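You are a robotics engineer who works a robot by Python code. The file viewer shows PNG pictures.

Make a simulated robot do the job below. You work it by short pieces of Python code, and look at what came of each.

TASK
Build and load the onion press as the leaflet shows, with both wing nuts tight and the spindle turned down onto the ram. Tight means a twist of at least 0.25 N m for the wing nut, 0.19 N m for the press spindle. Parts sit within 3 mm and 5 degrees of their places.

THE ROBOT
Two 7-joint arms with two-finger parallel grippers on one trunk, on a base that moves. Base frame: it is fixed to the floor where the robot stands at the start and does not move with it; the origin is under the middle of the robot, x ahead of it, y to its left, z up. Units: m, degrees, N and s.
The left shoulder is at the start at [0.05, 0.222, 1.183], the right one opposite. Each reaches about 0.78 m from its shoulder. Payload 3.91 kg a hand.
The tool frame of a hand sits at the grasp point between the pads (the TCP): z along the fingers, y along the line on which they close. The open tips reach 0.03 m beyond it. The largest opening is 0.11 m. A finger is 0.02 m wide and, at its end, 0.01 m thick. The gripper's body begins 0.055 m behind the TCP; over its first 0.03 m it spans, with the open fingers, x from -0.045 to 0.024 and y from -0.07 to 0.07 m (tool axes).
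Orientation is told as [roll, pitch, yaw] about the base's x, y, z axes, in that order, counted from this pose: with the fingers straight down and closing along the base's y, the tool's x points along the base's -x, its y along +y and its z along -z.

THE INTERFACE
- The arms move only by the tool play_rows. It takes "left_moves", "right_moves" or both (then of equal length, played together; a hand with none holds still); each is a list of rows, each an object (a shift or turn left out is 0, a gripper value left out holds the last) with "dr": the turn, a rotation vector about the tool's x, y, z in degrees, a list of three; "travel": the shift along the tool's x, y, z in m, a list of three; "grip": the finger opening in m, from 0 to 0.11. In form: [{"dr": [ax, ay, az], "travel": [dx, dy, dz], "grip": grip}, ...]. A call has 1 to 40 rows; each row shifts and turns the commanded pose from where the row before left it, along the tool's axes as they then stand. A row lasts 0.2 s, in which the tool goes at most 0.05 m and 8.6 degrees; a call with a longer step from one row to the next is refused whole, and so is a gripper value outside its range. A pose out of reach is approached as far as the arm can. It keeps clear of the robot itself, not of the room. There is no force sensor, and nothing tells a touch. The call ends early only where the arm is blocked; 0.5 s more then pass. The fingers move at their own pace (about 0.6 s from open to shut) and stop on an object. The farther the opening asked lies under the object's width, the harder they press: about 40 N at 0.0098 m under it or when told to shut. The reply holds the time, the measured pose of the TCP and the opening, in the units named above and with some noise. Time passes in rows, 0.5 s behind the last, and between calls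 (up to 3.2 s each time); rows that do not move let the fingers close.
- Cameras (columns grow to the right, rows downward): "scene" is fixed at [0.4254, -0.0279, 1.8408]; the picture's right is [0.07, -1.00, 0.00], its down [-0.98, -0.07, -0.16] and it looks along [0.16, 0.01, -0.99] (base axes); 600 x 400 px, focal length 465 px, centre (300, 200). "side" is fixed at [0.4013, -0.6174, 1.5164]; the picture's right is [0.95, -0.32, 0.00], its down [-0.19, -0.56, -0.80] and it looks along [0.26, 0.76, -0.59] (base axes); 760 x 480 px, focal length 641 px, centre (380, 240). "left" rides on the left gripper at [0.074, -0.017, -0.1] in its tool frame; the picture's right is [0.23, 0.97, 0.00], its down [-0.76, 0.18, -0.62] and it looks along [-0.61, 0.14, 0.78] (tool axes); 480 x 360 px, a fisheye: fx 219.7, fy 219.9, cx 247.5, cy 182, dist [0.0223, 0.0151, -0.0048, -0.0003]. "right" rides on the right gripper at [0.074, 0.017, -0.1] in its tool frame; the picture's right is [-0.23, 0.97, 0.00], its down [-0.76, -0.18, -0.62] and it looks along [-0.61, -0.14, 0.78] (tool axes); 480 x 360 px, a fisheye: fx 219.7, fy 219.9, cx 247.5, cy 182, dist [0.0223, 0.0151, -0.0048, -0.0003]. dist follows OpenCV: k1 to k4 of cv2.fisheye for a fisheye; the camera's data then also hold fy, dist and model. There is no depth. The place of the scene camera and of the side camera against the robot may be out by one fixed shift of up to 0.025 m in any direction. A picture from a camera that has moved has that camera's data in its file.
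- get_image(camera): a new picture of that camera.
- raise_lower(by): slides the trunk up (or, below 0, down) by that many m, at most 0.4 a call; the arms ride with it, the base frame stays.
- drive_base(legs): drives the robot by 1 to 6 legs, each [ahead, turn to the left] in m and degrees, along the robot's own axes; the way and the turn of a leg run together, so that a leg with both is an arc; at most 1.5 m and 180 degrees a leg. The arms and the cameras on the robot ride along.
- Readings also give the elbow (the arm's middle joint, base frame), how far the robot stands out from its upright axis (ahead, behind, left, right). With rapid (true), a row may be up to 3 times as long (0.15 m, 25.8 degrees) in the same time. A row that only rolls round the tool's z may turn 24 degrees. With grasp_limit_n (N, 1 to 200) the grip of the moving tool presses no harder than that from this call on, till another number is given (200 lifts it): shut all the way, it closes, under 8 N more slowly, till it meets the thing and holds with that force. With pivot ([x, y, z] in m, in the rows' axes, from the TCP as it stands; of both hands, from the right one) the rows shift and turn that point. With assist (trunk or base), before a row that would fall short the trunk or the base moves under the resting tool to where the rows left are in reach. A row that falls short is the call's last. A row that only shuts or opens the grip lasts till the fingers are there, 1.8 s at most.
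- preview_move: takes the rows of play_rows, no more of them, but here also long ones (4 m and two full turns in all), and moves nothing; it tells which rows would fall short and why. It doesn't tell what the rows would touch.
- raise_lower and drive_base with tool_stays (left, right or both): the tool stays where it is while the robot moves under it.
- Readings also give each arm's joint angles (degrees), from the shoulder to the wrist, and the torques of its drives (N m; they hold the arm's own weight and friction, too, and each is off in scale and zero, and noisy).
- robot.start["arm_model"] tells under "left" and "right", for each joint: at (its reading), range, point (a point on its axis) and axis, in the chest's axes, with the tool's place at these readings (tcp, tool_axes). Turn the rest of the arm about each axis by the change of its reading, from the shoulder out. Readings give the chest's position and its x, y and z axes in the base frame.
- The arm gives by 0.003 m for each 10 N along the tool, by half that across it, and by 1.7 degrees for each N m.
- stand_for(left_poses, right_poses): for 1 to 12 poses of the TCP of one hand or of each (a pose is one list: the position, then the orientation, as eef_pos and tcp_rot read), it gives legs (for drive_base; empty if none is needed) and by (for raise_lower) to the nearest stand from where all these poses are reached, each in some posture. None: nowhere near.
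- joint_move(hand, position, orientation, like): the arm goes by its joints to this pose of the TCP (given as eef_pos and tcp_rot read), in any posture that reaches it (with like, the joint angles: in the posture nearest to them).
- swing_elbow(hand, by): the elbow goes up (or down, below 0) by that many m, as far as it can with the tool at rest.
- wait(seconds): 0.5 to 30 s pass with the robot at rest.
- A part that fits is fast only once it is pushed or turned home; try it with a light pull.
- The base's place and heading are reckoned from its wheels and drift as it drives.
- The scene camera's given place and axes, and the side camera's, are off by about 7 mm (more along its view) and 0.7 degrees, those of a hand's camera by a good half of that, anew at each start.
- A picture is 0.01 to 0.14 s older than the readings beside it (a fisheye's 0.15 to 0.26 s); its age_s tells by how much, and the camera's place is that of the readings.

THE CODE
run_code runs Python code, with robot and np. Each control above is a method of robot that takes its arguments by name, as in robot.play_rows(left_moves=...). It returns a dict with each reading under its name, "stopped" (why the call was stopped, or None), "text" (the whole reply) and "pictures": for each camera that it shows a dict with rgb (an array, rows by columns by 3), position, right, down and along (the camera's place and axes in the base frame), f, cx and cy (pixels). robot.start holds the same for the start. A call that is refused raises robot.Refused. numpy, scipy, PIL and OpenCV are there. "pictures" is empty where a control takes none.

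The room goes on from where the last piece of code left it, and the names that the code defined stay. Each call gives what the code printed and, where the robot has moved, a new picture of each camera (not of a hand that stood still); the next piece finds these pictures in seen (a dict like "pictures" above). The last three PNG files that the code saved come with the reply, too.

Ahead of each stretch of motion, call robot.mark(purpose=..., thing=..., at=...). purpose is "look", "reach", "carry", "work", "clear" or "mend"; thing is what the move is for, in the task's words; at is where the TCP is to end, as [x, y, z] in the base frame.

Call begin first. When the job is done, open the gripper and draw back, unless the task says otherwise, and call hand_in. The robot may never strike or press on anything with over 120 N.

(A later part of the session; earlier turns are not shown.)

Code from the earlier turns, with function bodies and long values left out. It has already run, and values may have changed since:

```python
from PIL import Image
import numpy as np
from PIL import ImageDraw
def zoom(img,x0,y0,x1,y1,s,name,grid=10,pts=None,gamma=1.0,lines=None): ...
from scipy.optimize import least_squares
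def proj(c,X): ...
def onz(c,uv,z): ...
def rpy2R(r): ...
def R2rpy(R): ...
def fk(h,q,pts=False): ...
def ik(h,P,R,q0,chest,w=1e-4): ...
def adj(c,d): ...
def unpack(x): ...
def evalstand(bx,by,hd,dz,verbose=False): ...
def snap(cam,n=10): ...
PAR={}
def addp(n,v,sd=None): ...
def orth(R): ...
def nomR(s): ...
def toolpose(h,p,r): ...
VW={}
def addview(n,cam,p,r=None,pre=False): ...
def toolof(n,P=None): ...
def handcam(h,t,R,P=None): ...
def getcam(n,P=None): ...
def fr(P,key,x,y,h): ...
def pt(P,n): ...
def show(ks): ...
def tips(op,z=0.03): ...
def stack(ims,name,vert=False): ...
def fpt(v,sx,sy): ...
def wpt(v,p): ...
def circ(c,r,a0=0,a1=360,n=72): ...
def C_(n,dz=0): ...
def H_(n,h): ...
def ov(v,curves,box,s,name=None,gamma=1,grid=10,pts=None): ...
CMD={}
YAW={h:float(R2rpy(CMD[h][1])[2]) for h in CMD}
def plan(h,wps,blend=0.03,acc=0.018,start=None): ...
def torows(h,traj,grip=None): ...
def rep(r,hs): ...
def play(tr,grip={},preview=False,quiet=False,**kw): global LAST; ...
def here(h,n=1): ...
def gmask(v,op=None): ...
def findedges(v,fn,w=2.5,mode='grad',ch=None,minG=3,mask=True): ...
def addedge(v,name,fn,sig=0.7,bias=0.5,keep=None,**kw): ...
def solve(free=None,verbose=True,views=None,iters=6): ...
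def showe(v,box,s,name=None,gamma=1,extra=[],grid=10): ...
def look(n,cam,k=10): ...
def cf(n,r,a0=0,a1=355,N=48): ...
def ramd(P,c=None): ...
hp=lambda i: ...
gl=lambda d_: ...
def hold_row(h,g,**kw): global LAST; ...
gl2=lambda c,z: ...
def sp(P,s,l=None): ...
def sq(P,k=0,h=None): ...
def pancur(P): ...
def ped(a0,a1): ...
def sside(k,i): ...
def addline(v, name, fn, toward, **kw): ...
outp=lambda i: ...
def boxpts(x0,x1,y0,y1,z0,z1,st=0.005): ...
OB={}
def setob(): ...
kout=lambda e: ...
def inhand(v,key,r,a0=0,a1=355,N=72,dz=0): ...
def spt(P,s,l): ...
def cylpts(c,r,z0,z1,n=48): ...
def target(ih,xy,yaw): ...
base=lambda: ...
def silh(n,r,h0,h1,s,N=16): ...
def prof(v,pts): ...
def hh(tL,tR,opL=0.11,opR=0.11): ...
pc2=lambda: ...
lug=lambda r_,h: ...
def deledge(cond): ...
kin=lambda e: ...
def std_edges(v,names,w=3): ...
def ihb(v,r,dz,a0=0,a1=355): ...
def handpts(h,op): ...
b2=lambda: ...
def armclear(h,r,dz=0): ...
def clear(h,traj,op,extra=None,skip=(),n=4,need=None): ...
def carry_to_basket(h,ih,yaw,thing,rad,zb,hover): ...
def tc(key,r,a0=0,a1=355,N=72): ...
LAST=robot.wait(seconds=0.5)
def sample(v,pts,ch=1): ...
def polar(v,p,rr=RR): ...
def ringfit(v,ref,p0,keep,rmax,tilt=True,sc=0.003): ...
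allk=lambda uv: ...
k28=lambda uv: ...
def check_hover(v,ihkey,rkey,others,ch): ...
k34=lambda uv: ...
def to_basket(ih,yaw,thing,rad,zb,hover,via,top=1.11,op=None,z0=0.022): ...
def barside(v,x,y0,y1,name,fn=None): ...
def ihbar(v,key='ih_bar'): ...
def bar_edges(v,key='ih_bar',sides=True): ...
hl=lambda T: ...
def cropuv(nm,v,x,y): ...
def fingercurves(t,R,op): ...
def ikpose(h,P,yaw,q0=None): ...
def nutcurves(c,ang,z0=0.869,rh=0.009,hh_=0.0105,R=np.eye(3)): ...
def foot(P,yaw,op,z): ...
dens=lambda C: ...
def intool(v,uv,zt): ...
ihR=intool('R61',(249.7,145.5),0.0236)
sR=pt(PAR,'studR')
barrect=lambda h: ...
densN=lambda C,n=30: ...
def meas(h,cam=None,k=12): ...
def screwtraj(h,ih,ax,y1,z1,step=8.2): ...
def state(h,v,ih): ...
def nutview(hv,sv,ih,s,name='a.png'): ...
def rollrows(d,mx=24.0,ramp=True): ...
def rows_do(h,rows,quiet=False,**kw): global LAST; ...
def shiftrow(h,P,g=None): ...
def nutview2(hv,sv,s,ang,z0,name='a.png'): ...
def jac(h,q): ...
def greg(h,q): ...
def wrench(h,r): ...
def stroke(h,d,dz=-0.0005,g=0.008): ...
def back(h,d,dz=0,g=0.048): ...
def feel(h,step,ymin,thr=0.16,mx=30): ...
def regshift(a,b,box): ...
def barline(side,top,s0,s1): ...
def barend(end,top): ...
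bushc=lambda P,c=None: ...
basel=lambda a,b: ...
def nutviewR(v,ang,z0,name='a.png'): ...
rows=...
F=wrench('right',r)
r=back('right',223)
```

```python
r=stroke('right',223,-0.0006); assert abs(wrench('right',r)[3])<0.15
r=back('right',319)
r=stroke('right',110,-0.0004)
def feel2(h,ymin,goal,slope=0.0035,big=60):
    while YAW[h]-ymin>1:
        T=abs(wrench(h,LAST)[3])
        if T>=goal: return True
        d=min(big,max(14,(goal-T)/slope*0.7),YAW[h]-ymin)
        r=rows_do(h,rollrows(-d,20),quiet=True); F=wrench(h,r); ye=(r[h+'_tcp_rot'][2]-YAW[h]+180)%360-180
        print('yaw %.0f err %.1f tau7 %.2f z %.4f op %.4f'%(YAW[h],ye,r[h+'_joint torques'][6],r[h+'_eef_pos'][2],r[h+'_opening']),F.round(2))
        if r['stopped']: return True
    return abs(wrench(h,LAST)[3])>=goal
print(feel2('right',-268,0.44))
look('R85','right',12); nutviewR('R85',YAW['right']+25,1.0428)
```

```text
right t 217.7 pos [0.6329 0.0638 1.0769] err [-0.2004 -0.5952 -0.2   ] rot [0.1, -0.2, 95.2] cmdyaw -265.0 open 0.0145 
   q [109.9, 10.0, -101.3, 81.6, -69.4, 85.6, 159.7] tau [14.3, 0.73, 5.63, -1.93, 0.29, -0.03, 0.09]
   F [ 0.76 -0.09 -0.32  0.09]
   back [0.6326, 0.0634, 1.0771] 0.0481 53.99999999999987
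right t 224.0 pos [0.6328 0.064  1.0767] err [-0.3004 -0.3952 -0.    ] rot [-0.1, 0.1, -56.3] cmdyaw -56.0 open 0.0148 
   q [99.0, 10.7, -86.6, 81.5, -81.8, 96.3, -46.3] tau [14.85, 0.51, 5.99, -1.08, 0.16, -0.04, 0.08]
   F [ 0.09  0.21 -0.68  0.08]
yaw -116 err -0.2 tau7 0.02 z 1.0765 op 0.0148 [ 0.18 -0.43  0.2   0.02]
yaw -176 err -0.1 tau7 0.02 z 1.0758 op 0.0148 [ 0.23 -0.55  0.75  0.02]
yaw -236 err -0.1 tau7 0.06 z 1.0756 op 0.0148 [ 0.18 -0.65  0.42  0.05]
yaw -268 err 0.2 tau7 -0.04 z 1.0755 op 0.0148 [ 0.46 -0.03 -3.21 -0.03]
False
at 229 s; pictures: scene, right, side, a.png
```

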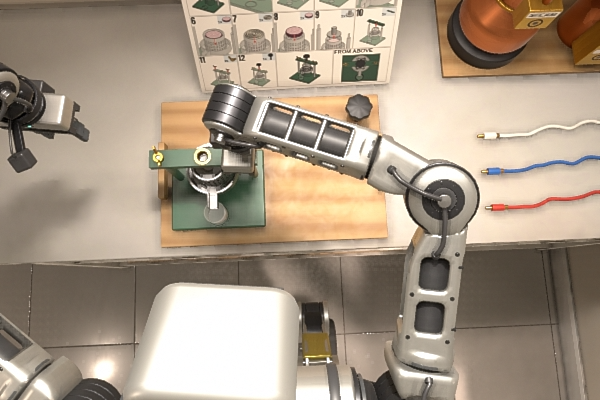

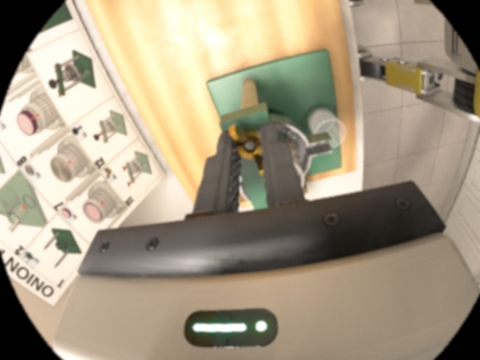

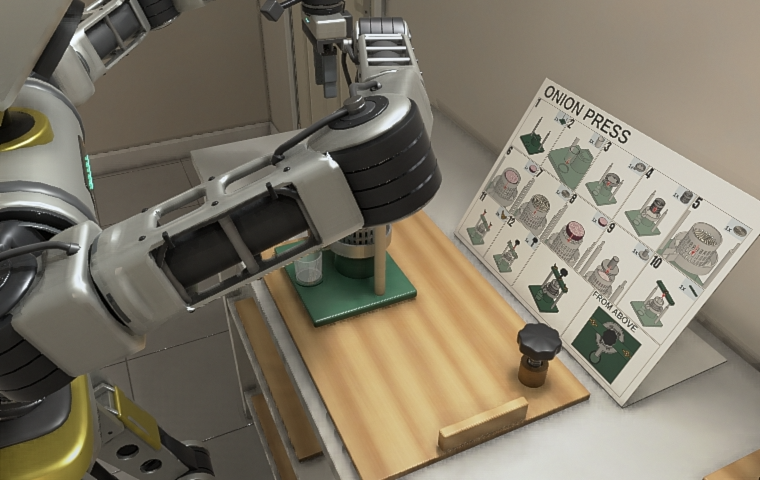

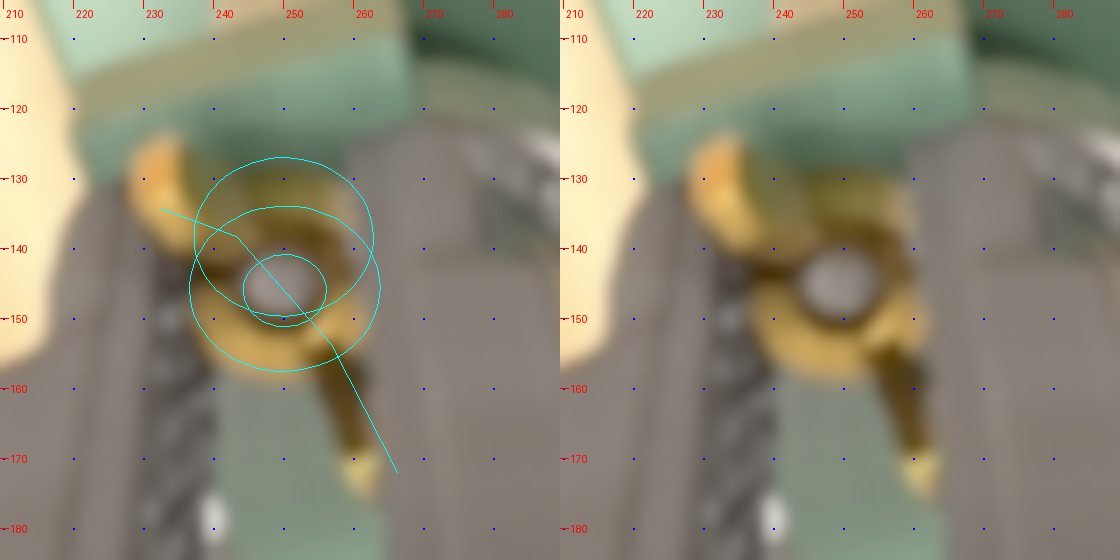

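```python
r=back('right',178,0.0003)
r=stroke('right',60,0.0)
print(feel2('right',-268,0.44))
look('R86','right',12); nutviewR('R86',YAW['right']+25,1.0428)
```

```text
back [0.6324, 0.0645, 1.0783] 0.0479 -90.0
right t 234.0 pos [0.6329 0.0642 1.078 ] err [-0.2004 -0.1952  1.    ] rot [-0.1, 0.0, -150.2] cmdyaw -150.0 open 0.0153 
   q [102.2, 10.8, -91.2, 81.6, -78.4, 92.8, 47.2] tau [12.9, 0.55, 5.51, 0.48, 0.51, 0.07, 0.04]
   F [2.28 0.33 2.61 0.03]
yaw -210 err -0.1 tau7 0.24 z 1.0779 op 0.0154 [ 1.03 -0.83  2.89  0.24]
yaw -250 err 0.7 tau7 0.32 z 1.0779 op 0.0156 [ 1.47 -0.4   2.52  0.33]
yaw -268 err 0.7 tau7 0.45 z 1.0778 op 0.0156 [ 1.44 -0.5   3.7   0.44]
True
at 237 s; pictures: scene, side, a.png
```

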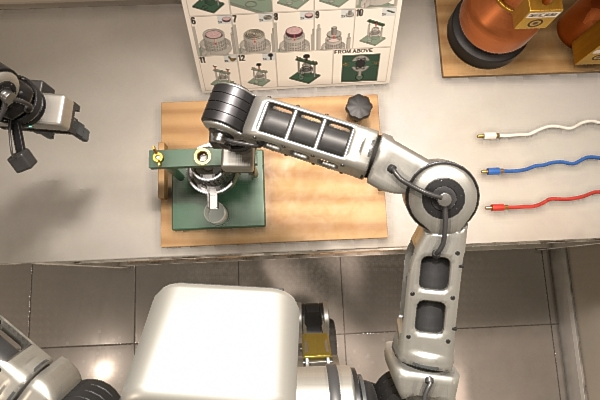

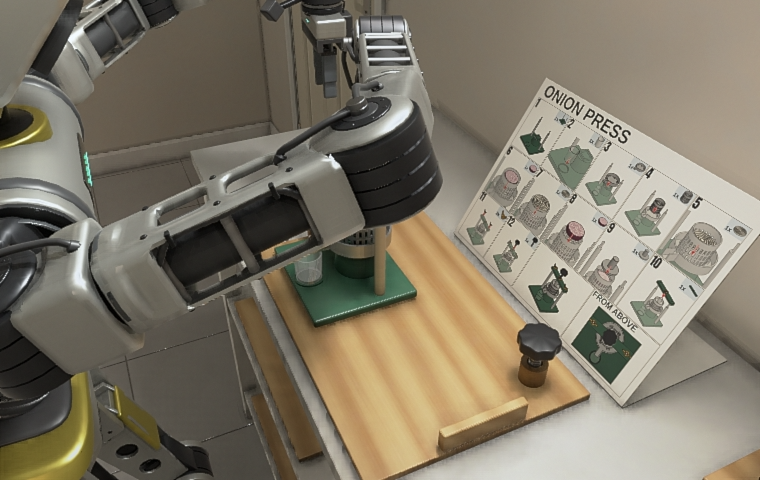

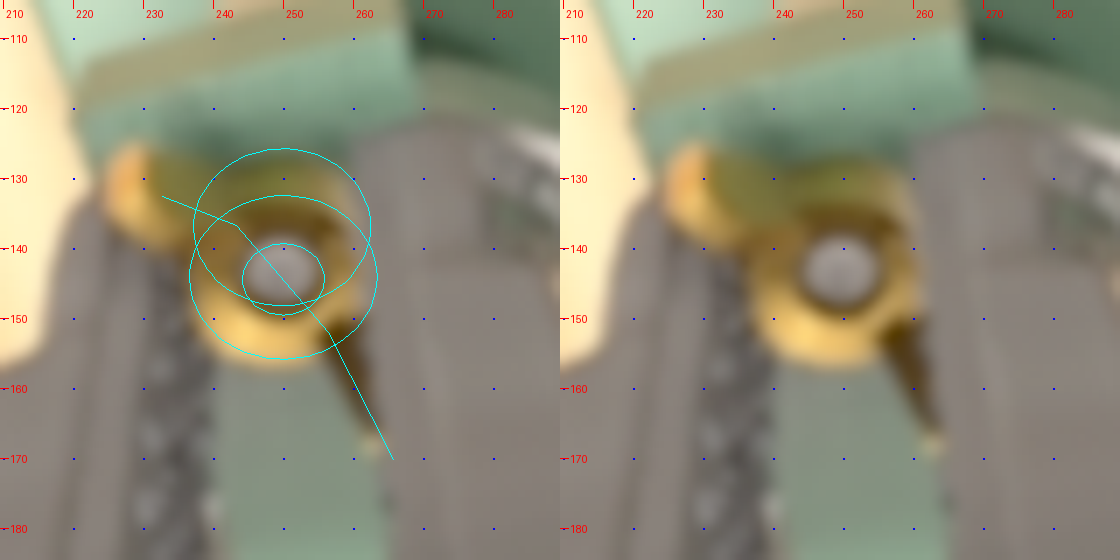

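```python
look('S86','side',16); look('C86','scene',16)
X=pt(PAR,'knob')-[0,0,0.03]; L=[]
for v in VW:
    if v[0] in'SC': continue
    try: c=getcam(v)
    except Exception: continue
    uv=proj(c,X)[0]; H,W=VW[v][1]['rgb'].shape[:2]; d=np.linalg.norm(c['position']-X)
    if 20<uv[0]<W-20 and 20<uv[1]<200 and (X-c['position'])@c['along']>0: L.append((round(c['f']/d),v,uv.round().astype(int).tolist(),round(float(np.degrees(np.arccos((c['position'][2]-X[2])/d))))))
L.sort(reverse=True); print(L[:20]); ims=[]
for s,v,uv,ang in L[:12]:
    hw=int(s*0.06); x0,y0=max(0,uv[0]-hw),max(0,uv[1]-hw)
    a=VW[v][1]['rgb'][y0:uv[1]+hw,x0:uv[0]+hw]; im=Image.new('RGB',(2*hw,2*hw)); im.paste(Image.fromarray(a),(x0-(uv[0]-hw),y0-(uv[1]-hw))); im=im.resize((400,400),Image.BICUBIC); ImageDraw.Draw(im).text((3,3),v+' %d'%ang,fill=(255,0,0)); ims.append(im)
stack([stack(ims[i:i+4],None) for i in range(0,len(ims),4)],'a.png',True)
K=pt(PAR,'knob')
stack([ov('S86',[],(505,315,575,395),11,gamma=0.6),ov('C86',[],(338,86,382,136),17,gamma=0.6)],'b.png')
stack([zoom(VW['C86'][1],195,45,385,95,9,None,grid=0),zoom(VW['S86'][1],455,205,650,380,6,None,grid=0)],'c.png',True)
```

```text
[(604, 'R83', [72, 94], 44), (598, 'R82', [73, 92], 44), (597, 'R80', [74, 94], 44), (587, 'R79', [77, 94], 43), (441, 'L78', [54, 177], 58), (401, 'L1', [68, 154], 52)]
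at 237 s; pictures: a.png, b.png, c.png
```

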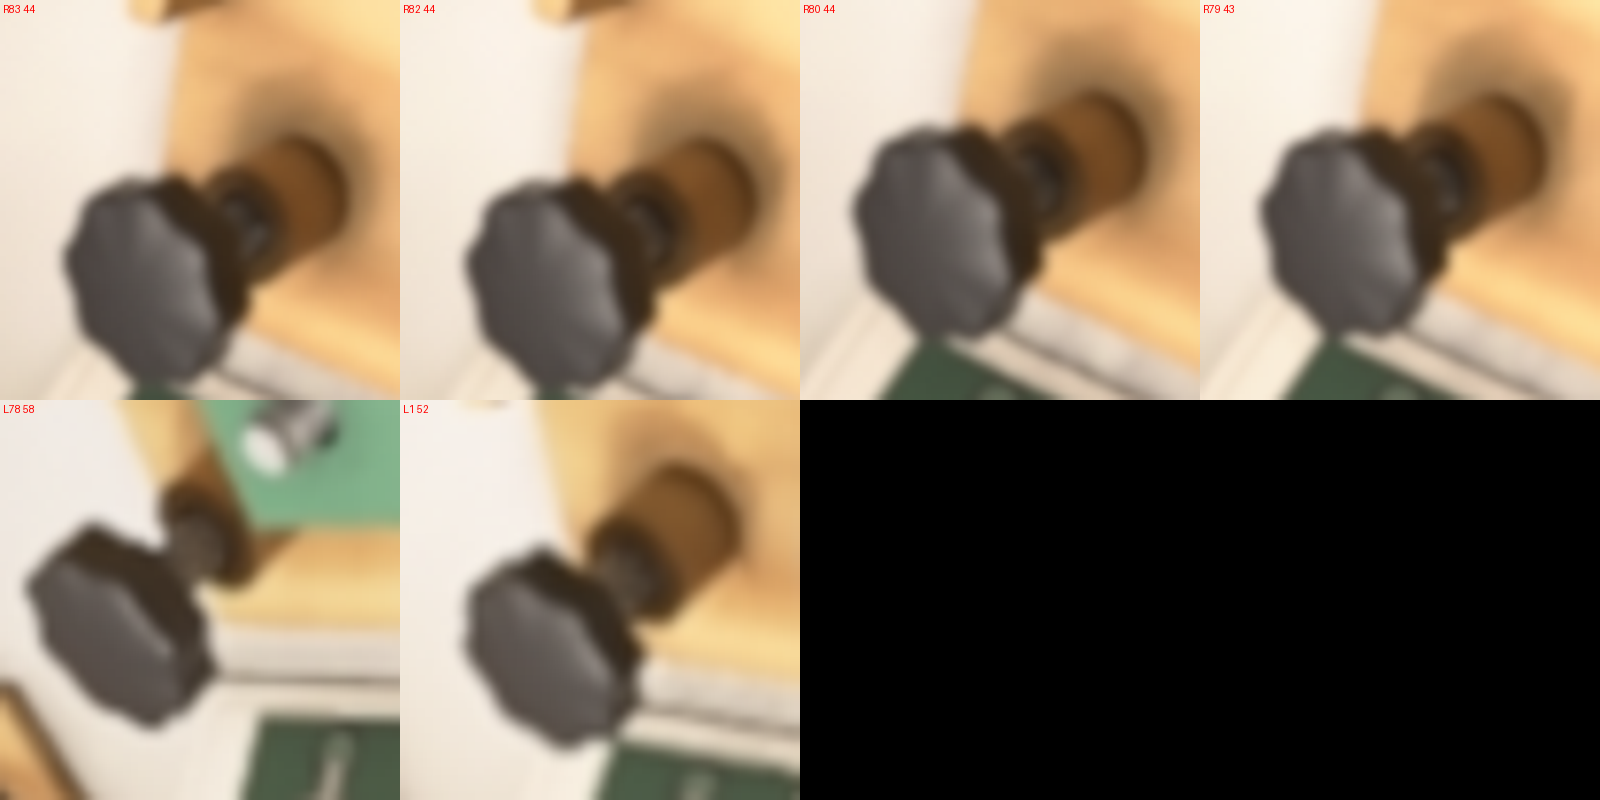

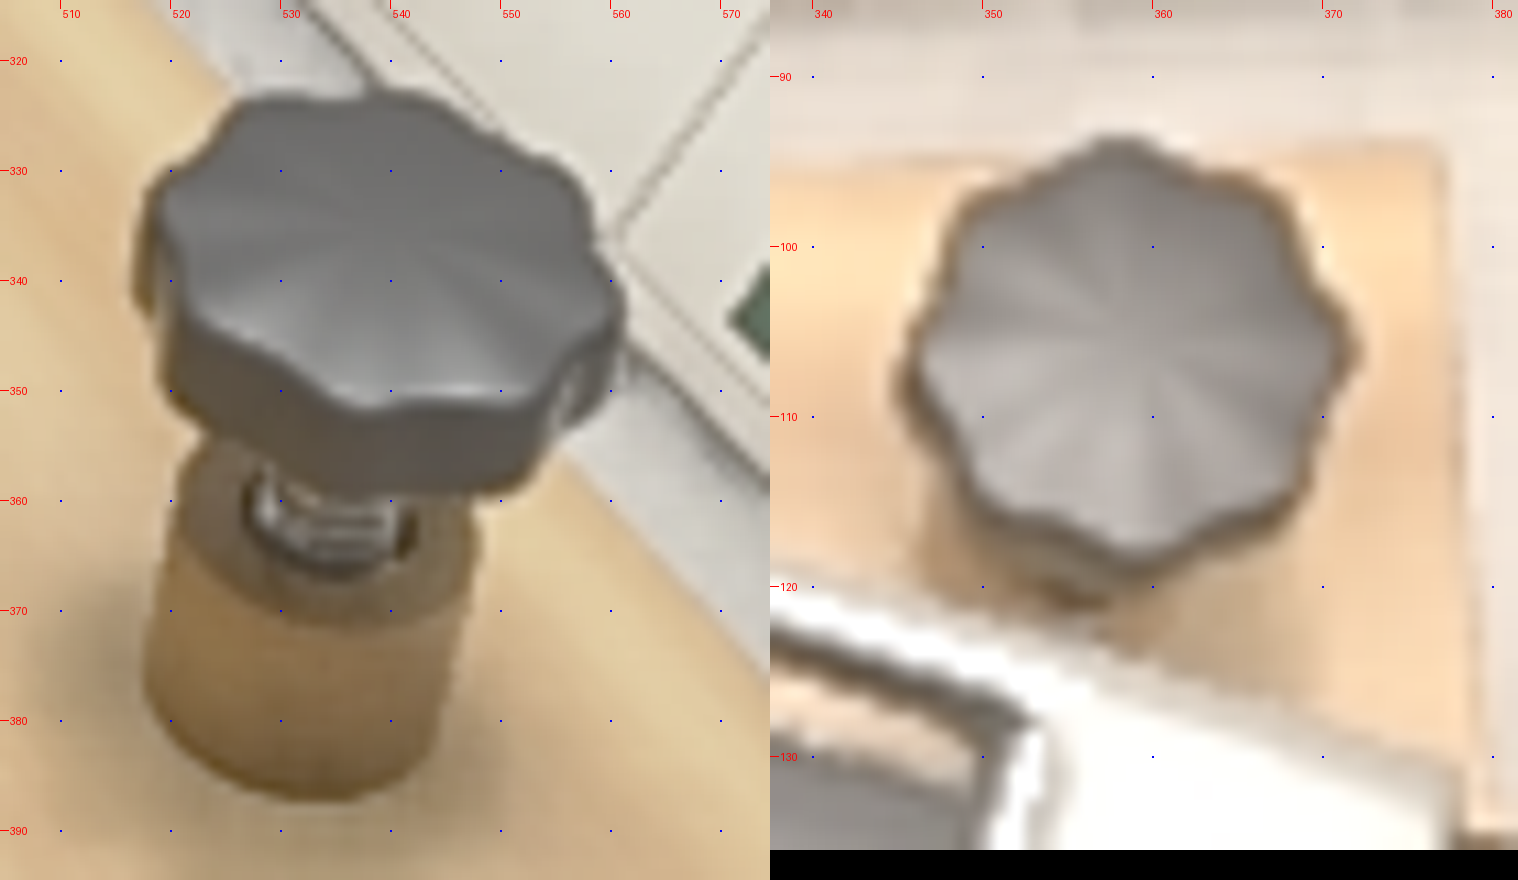

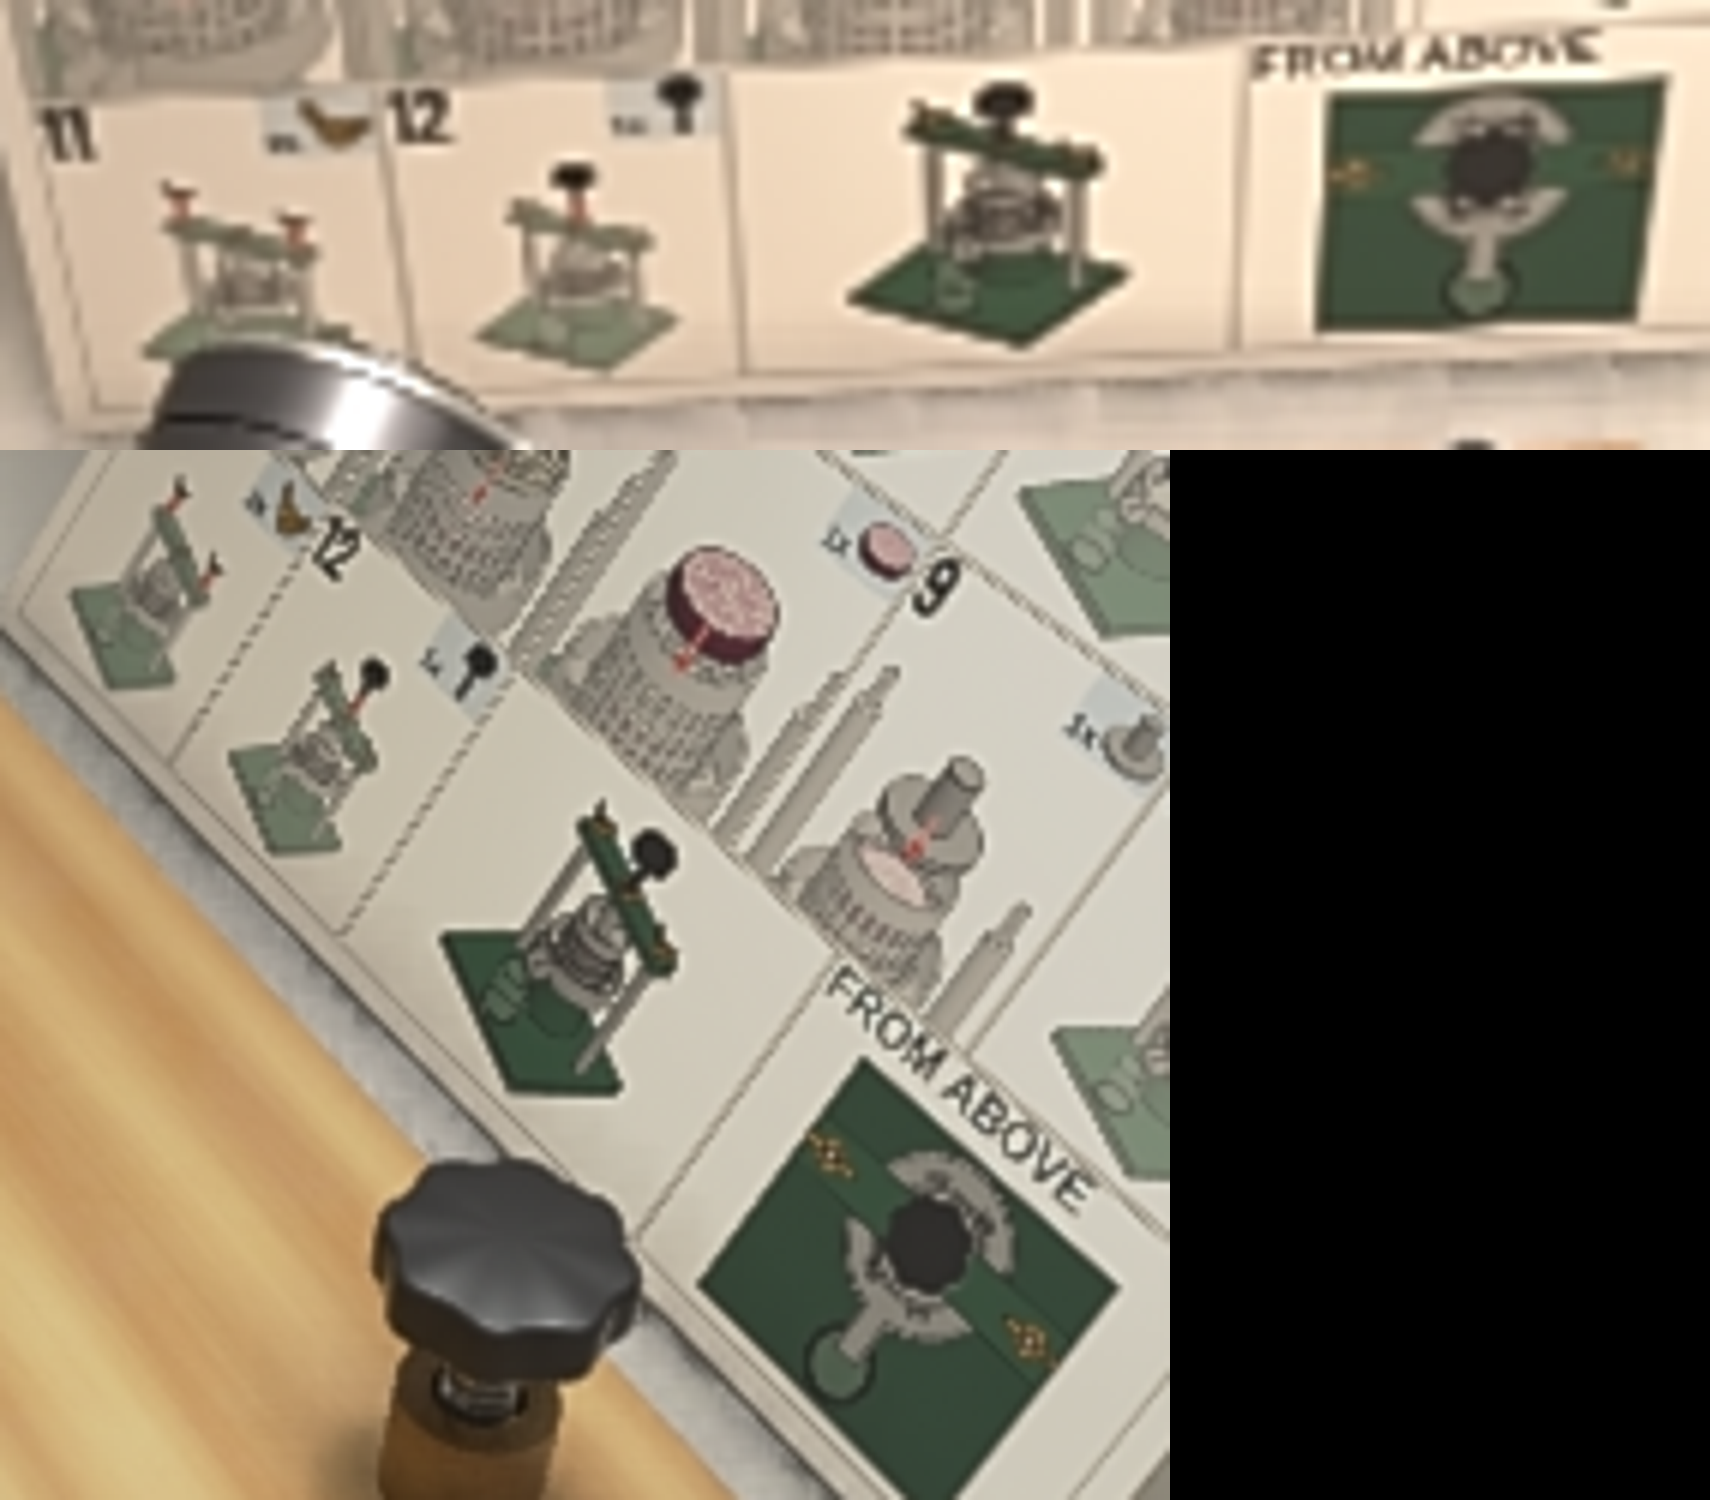

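```python
cS=getcam('S86'); cC=getcam('C86')
lS=[(528.3,323.8),(542,323.4),(555.5,330.5),(560.3,341.5),(552,350.5),(537,351.3),(522.5,343.5),(519,332)]
lC=[(357.8,94.2),(366.8,97.2),(371.3,106),(368,114.5),(359,117.6),(350,114.5),(346.2,106.5),(349.2,98)]
def lobes(p,r=None): 
    a=np.radians(p[4]+45*np.arange(8)); return p[:3]+(p[3] if r is None else r)*np.stack([np.cos(a),np.sin(a),0*a],1)
def f(p):
    out=[]
    for c,l in((cS,lS),(cC,lC)):
        q=proj(c,lobes(p))
        for uv in l: d=q-uv; out+=list(d[np.argmin((d**2).sum(1))])
    return out
s=least_squares(f,[0.777,-0.1405,0.9436,0.025,5],x_scale=[1e-3]*4+[1]); print(s.x,np.round(s.fun,1)); KN=s.x
def knobcurve(p,dz=0,amp=0.0013):
    a=np.radians(np.linspace(0,360,97)); r=p[3]+0.0005-amp+amp*np.cos(8*(a-np.radians(p[4]))); return p[:3]+np.stack([r*np.cos(a),r*np.sin(a),dz+0*a],1)
cv=[knobcurve(KN),knobcurve(KN,-0.016),circ([KN[0],KN[1],0.869],0.018),circ([KN[0],KN[1],0.900],0.018),circ([KN[0],KN[1],0.900],0.0095),circ([KN[0],KN[1],0.900],0.008)]
stack([ov('S86',cv,(505,315,575,395),11,gamma=0.6),ov('R79',cv,(40,65,110,130),13,gamma=0.6)],'b.png')
# leaflet
print([onz(cC,uv,0.857) for uv in[(203,92),(391,83)]])
for z in(0.96,1.03): print(ikpose('right',[KN[0],KN[1],z],-15,np.r_[LAST['right_joint angles'][:6],-90])[:2])
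for yw in(50,-265): print(ikpose('right',[0.624,0.1426,1.135],yw,np.r_[98,0,-85,70,-83,100,-102-yw])[:2])
```

```text
[ 0.7782 -0.141   0.9431  0.0256  7.1604] [-1.   0.2  0.3  0.2  0.3  0.3 -0.3  0.5 -0.  -0.1 -0.7 -0.4  0.1 -0.3  0.1 -0.  -0.1 -0.3 -0.  -0.2 -0.2 -0.8  0.1 -0.6  0.5  0.2  0.4  0.2 -0.1 -0.1 -0.
 -0.2]
[array([0.8172, 0.1994, 0.857 ]), array([ 0.8711, -0.2208,  0.857 ])]
(array([  94.9361,   27.5329, -107.9376,   60.6897,  -78.3265,   78.6434, -127.6677]), np.float64(7.011944637554014e-08))
(array([ 101.4581,   27.8418, -105.6097,   60.7126,  -76.163 ,   86.2244, -127.9433]), np.float64(7.124529684887862e-08))
(array([ 103.8746,   -6.2603,  -81.3939,   61.2628,  -81.0471,  102.683 , -154.4082]), np.float64(2.6854622495769466e-08))
(array([103.8744,  -6.2579, -81.3935,  61.2666, -81.0469, 102.6832, 160.5932]), np.float64(2.779915739577604e-08))
at 237 s; pictures: b.png
```

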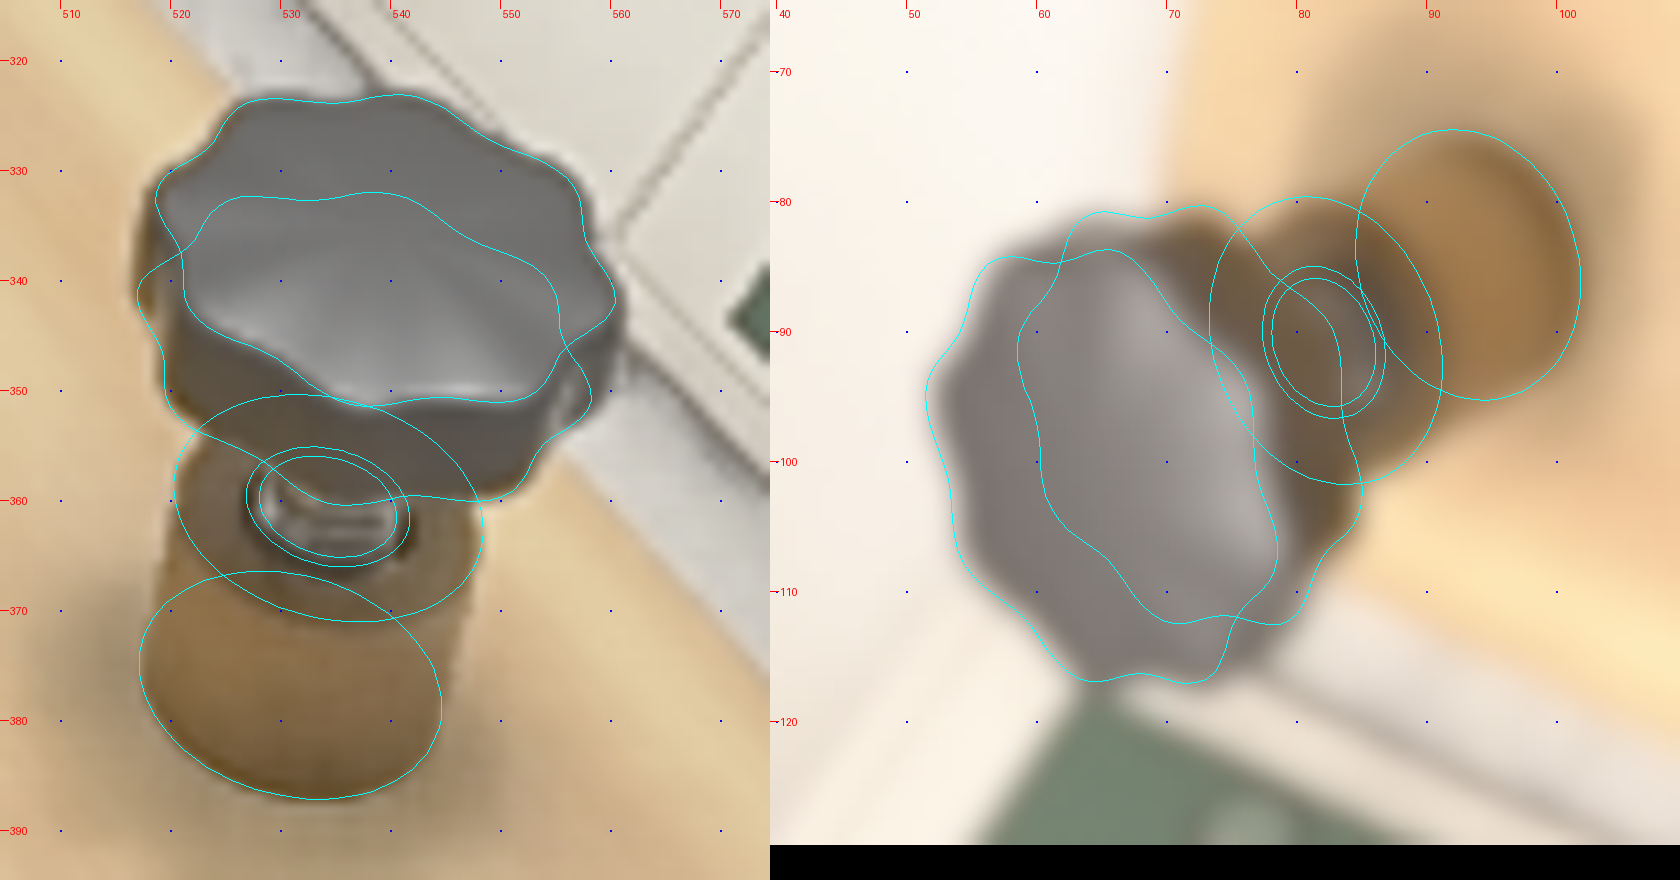

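```python
OB['nutR']=(np.r_[sR[:2],1.0645],0.02); OB['knob']=(np.array([0.7780,-0.1408,0.9435]),0.0265)
kn=np.array([0.7779,-0.1407]); PR=CMD['right'][0]; y=YAW['right']; yK=-105.5
tR=plan('right',[((PR[0],PR[1],1.122),y,0.02),((0.72,-0.06,1.11),-190,0.047),((kn[0],kn[1],1.04),-122,0.047),((kn[0],kn[1],0.985),yK,0.025)],blend=[0.012,0.05,0.03])
clear('right',tR[:],0.05,need=0.002); print(len(tR)); play({'right':tR},preview=True)
robot.mark(purpose='clear',thing='wing nut (right)',at=[PR[0],PR[1],1.12])
r=hold_row('right',0.05)
robot.mark(purpose='reach',thing='press spindle',at=[kn[0],kn[1],0.952])
r=play({'right':np.vstack([tR,tR[-1:]])},{'right':{8:0.066}})
look('R87','right',12); look('S87','side',10); look('C87','scene',10); state('right','R87',np.zeros(3))
cv=[knobcurve(KN),knobcurve(KN,-0.016),circ([KN[0],KN[1],0.869],0.018)]
stack([ov('R87',cv,(190,75,315,190),7,gamma=0.6),ov('R87',[],(190,75,315,190),7,gamma=0.6)],'a.png')
```

```text
clearance [('nutR', (0.005, 0)), ('bar1', (0.009, 0)), ('bar0', (0.0091, 0)), ('knob', (0.0115, 24))]
25
25 rows: every row is in reach
right t 237.6 pos [0.6321 0.0655 1.0761] err [-1.0004  1.1048 -0.9   ] rot [0.0, 0.1, 92.2] cmdyaw -268.0 open 0.0505 
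   q [108.8, 10.1, -100.1, 81.7, -70.7, 86.4, 163.1] tau [13.98, 1.45, 6.03, -1.77, 0.14, -0.04, 0.05]
right t 242.9 pos [ 0.778  -0.1403  0.9838] err [ 0.1  0.4 -1.2] rot [-0.1, 0.2, -105.6] cmdyaw -105.5 open 0.0663 
   q [90.9, 28.9, -94.5, 61.4, -87.2, 86.8, -36.1] tau [15.63, 0.04, 5.31, 0.0, 0.12, -0.12, 0.04]
R87 tool [ 0.7777 -0.1392  0.9839] yaw -105.6 part [ 0.7777 -0.1392  0.9839]
at 243 s; pictures: scene, right, side, a.png
```

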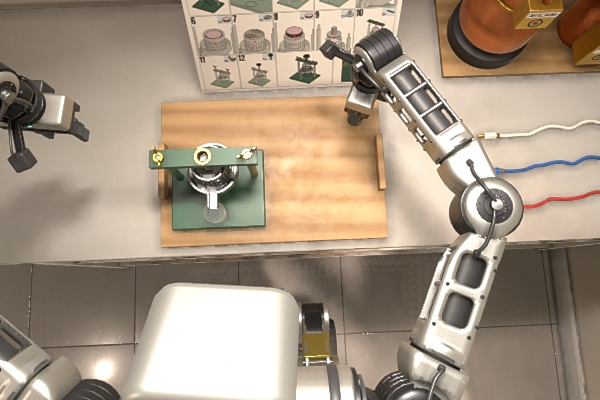

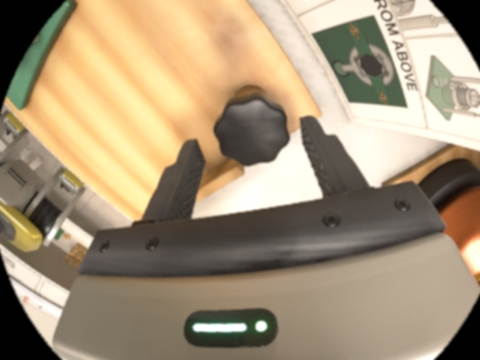

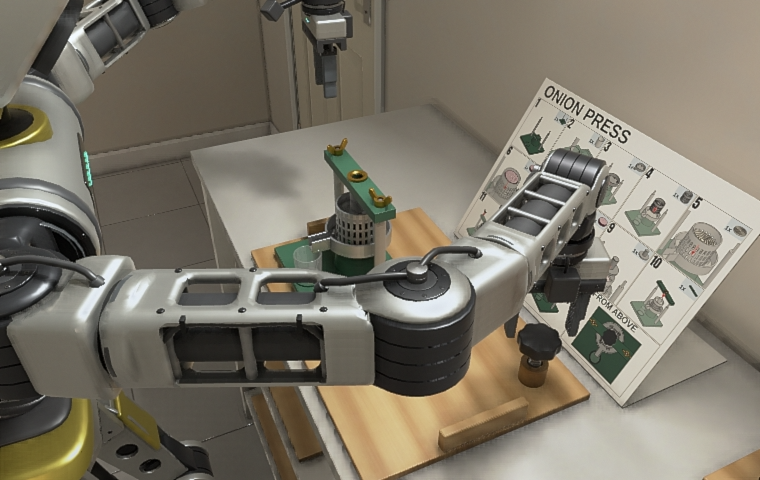

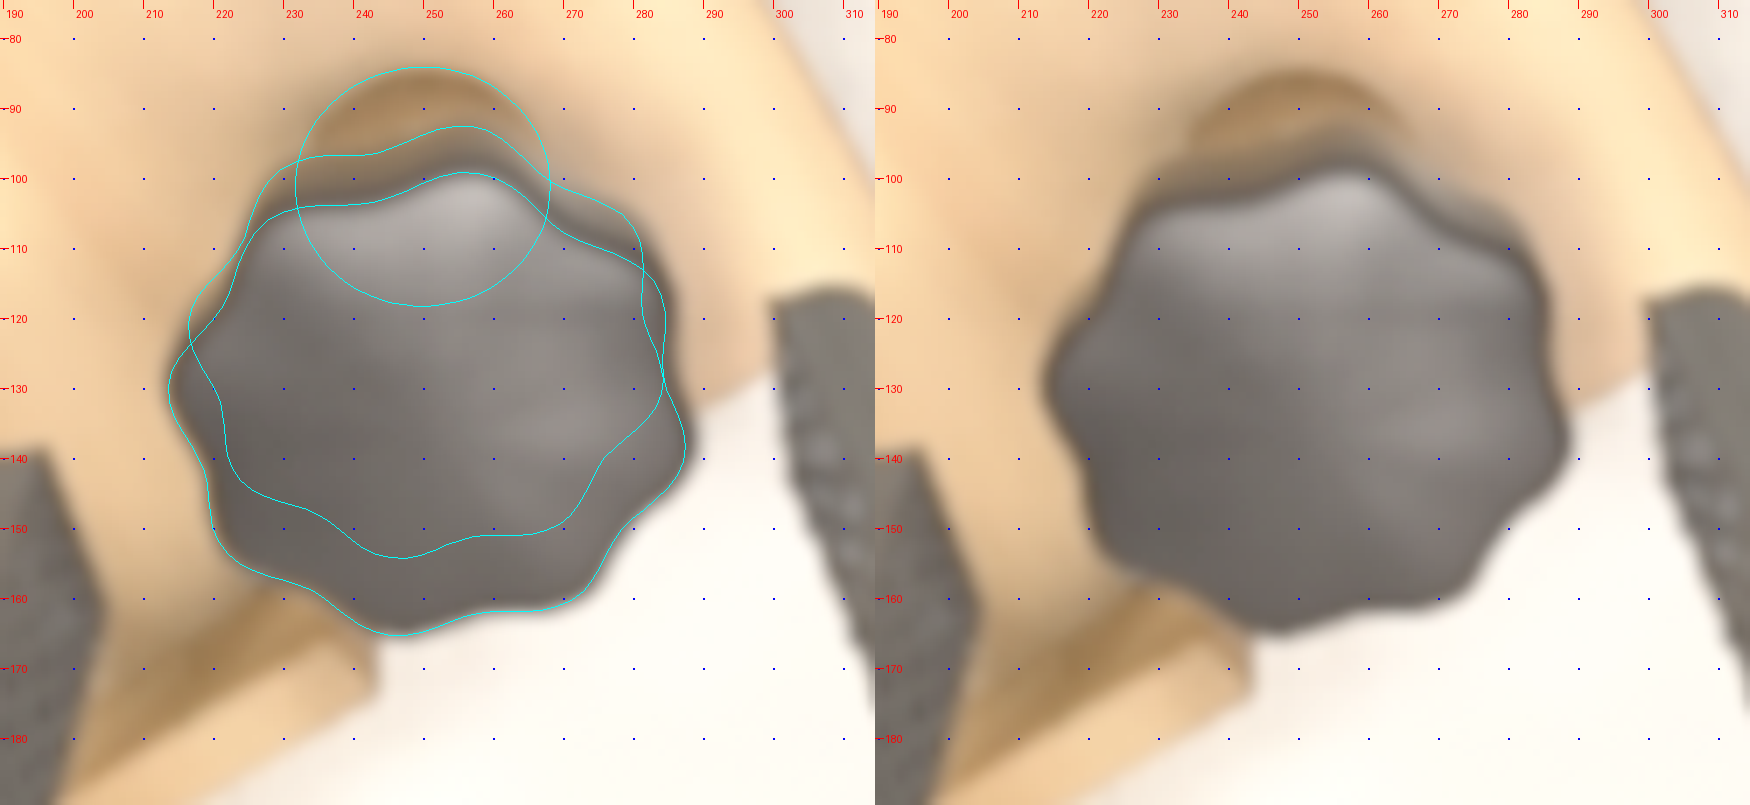

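```python
g=CMD['right'][0][:2]+[0.0007,-0.0017]
tR=plan('right',[((*g,0.975),yK,0.012),((*g,0.953),yK,0.012)],blend=0.004,acc=0.01)
r=play({'right':tR},quiet=True)
r=hold_row('right',0.040); print(wrench('right',r))
look('R88','right',12); look('S88','side',10); state('right','R88',np.zeros(3))
stack([ov('R88',cv,(185,95,320,215),7,gamma=0.6),ov('S88',cv,(495,295,590,395),8,gamma=0.6)],'a.png')
```

```text
right t 244.6 pos [ 0.7766 -0.1418  0.9517] err [-2.   0.6 -1.3] rot [-0.1, 0.1, -105.7] cmdyaw -105.5 open 0.055 
   q [87.8, 28.9, -95.2, 60.7, -88.5, 83.6, -36.5] tau [15.95, -0.42, 5.1, 0.13, 0.11, -0.05, 0.02]
[0.0864 0.0439 0.1543 0.0085]
R88 tool [ 0.7772 -0.141   0.9521] yaw -105.7 part [ 0.7772 -0.141   0.9521]
at 245 s; pictures: scene, right, side, a.png
```

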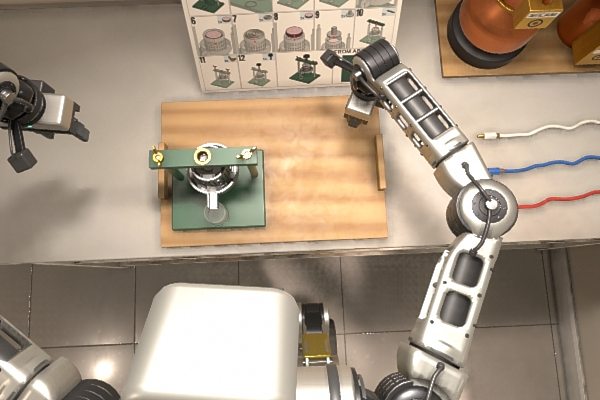

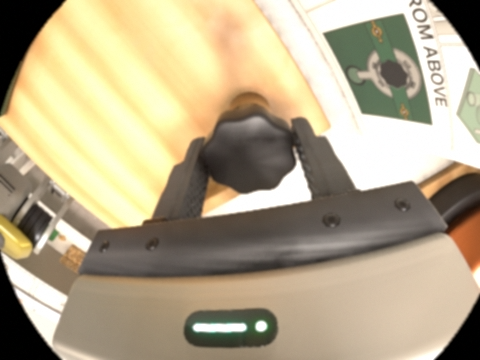

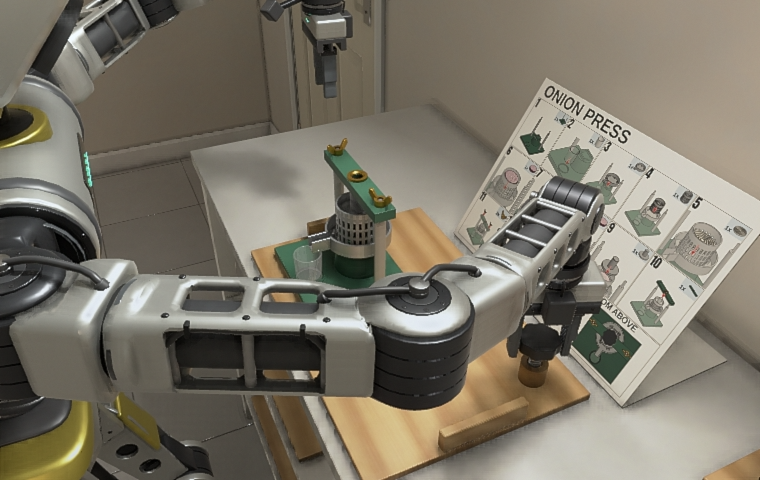

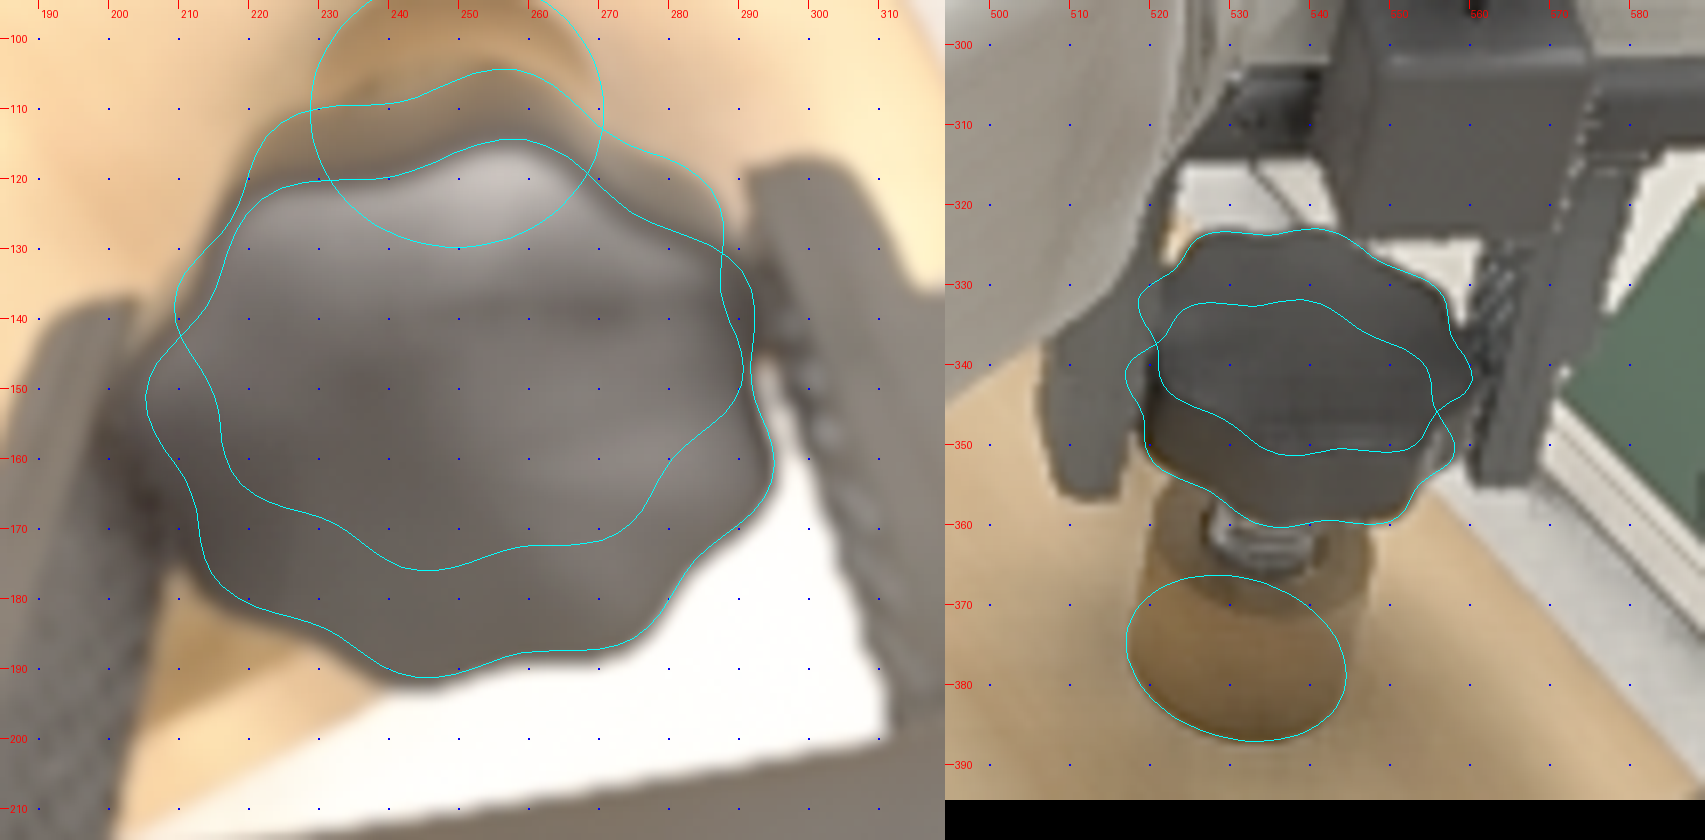

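```python
r=rows_do('right',[shiftrow('right',CMD['right'][0]+[0.0008,-0.0002,0],0.040),{}]); print(wrench('right',r))
look('R89','right',12); look('S89','side',10); state('right','R89',np.zeros(3))
stack([ov('R89',cv,(185,95,320,215),7,gamma=0.6),ov('S89',cv,(495,295,590,395),8,gamma=0.6)],'a.png')
```

```text
right t 245.2 pos [ 0.7796 -0.143   0.9513] err [ 0.2 -0.4 -1.7] rot [-0.2, 0.1, -105.7] cmdyaw -105.5 open 0.055 
   q [87.8, 28.6, -95.2, 60.1, -88.4, 83.7, -36.8] tau [15.56, -0.7, 5.53, -0.55, 0.1, -0.16, 0.0]
[-0.4846 -0.2554  0.6228 -0.0035]
R89 tool [ 0.7791 -0.142   0.9529] yaw -105.67 part [ 0.7791 -0.142   0.9529]
at 245 s; pictures: scene, side, a.png
```

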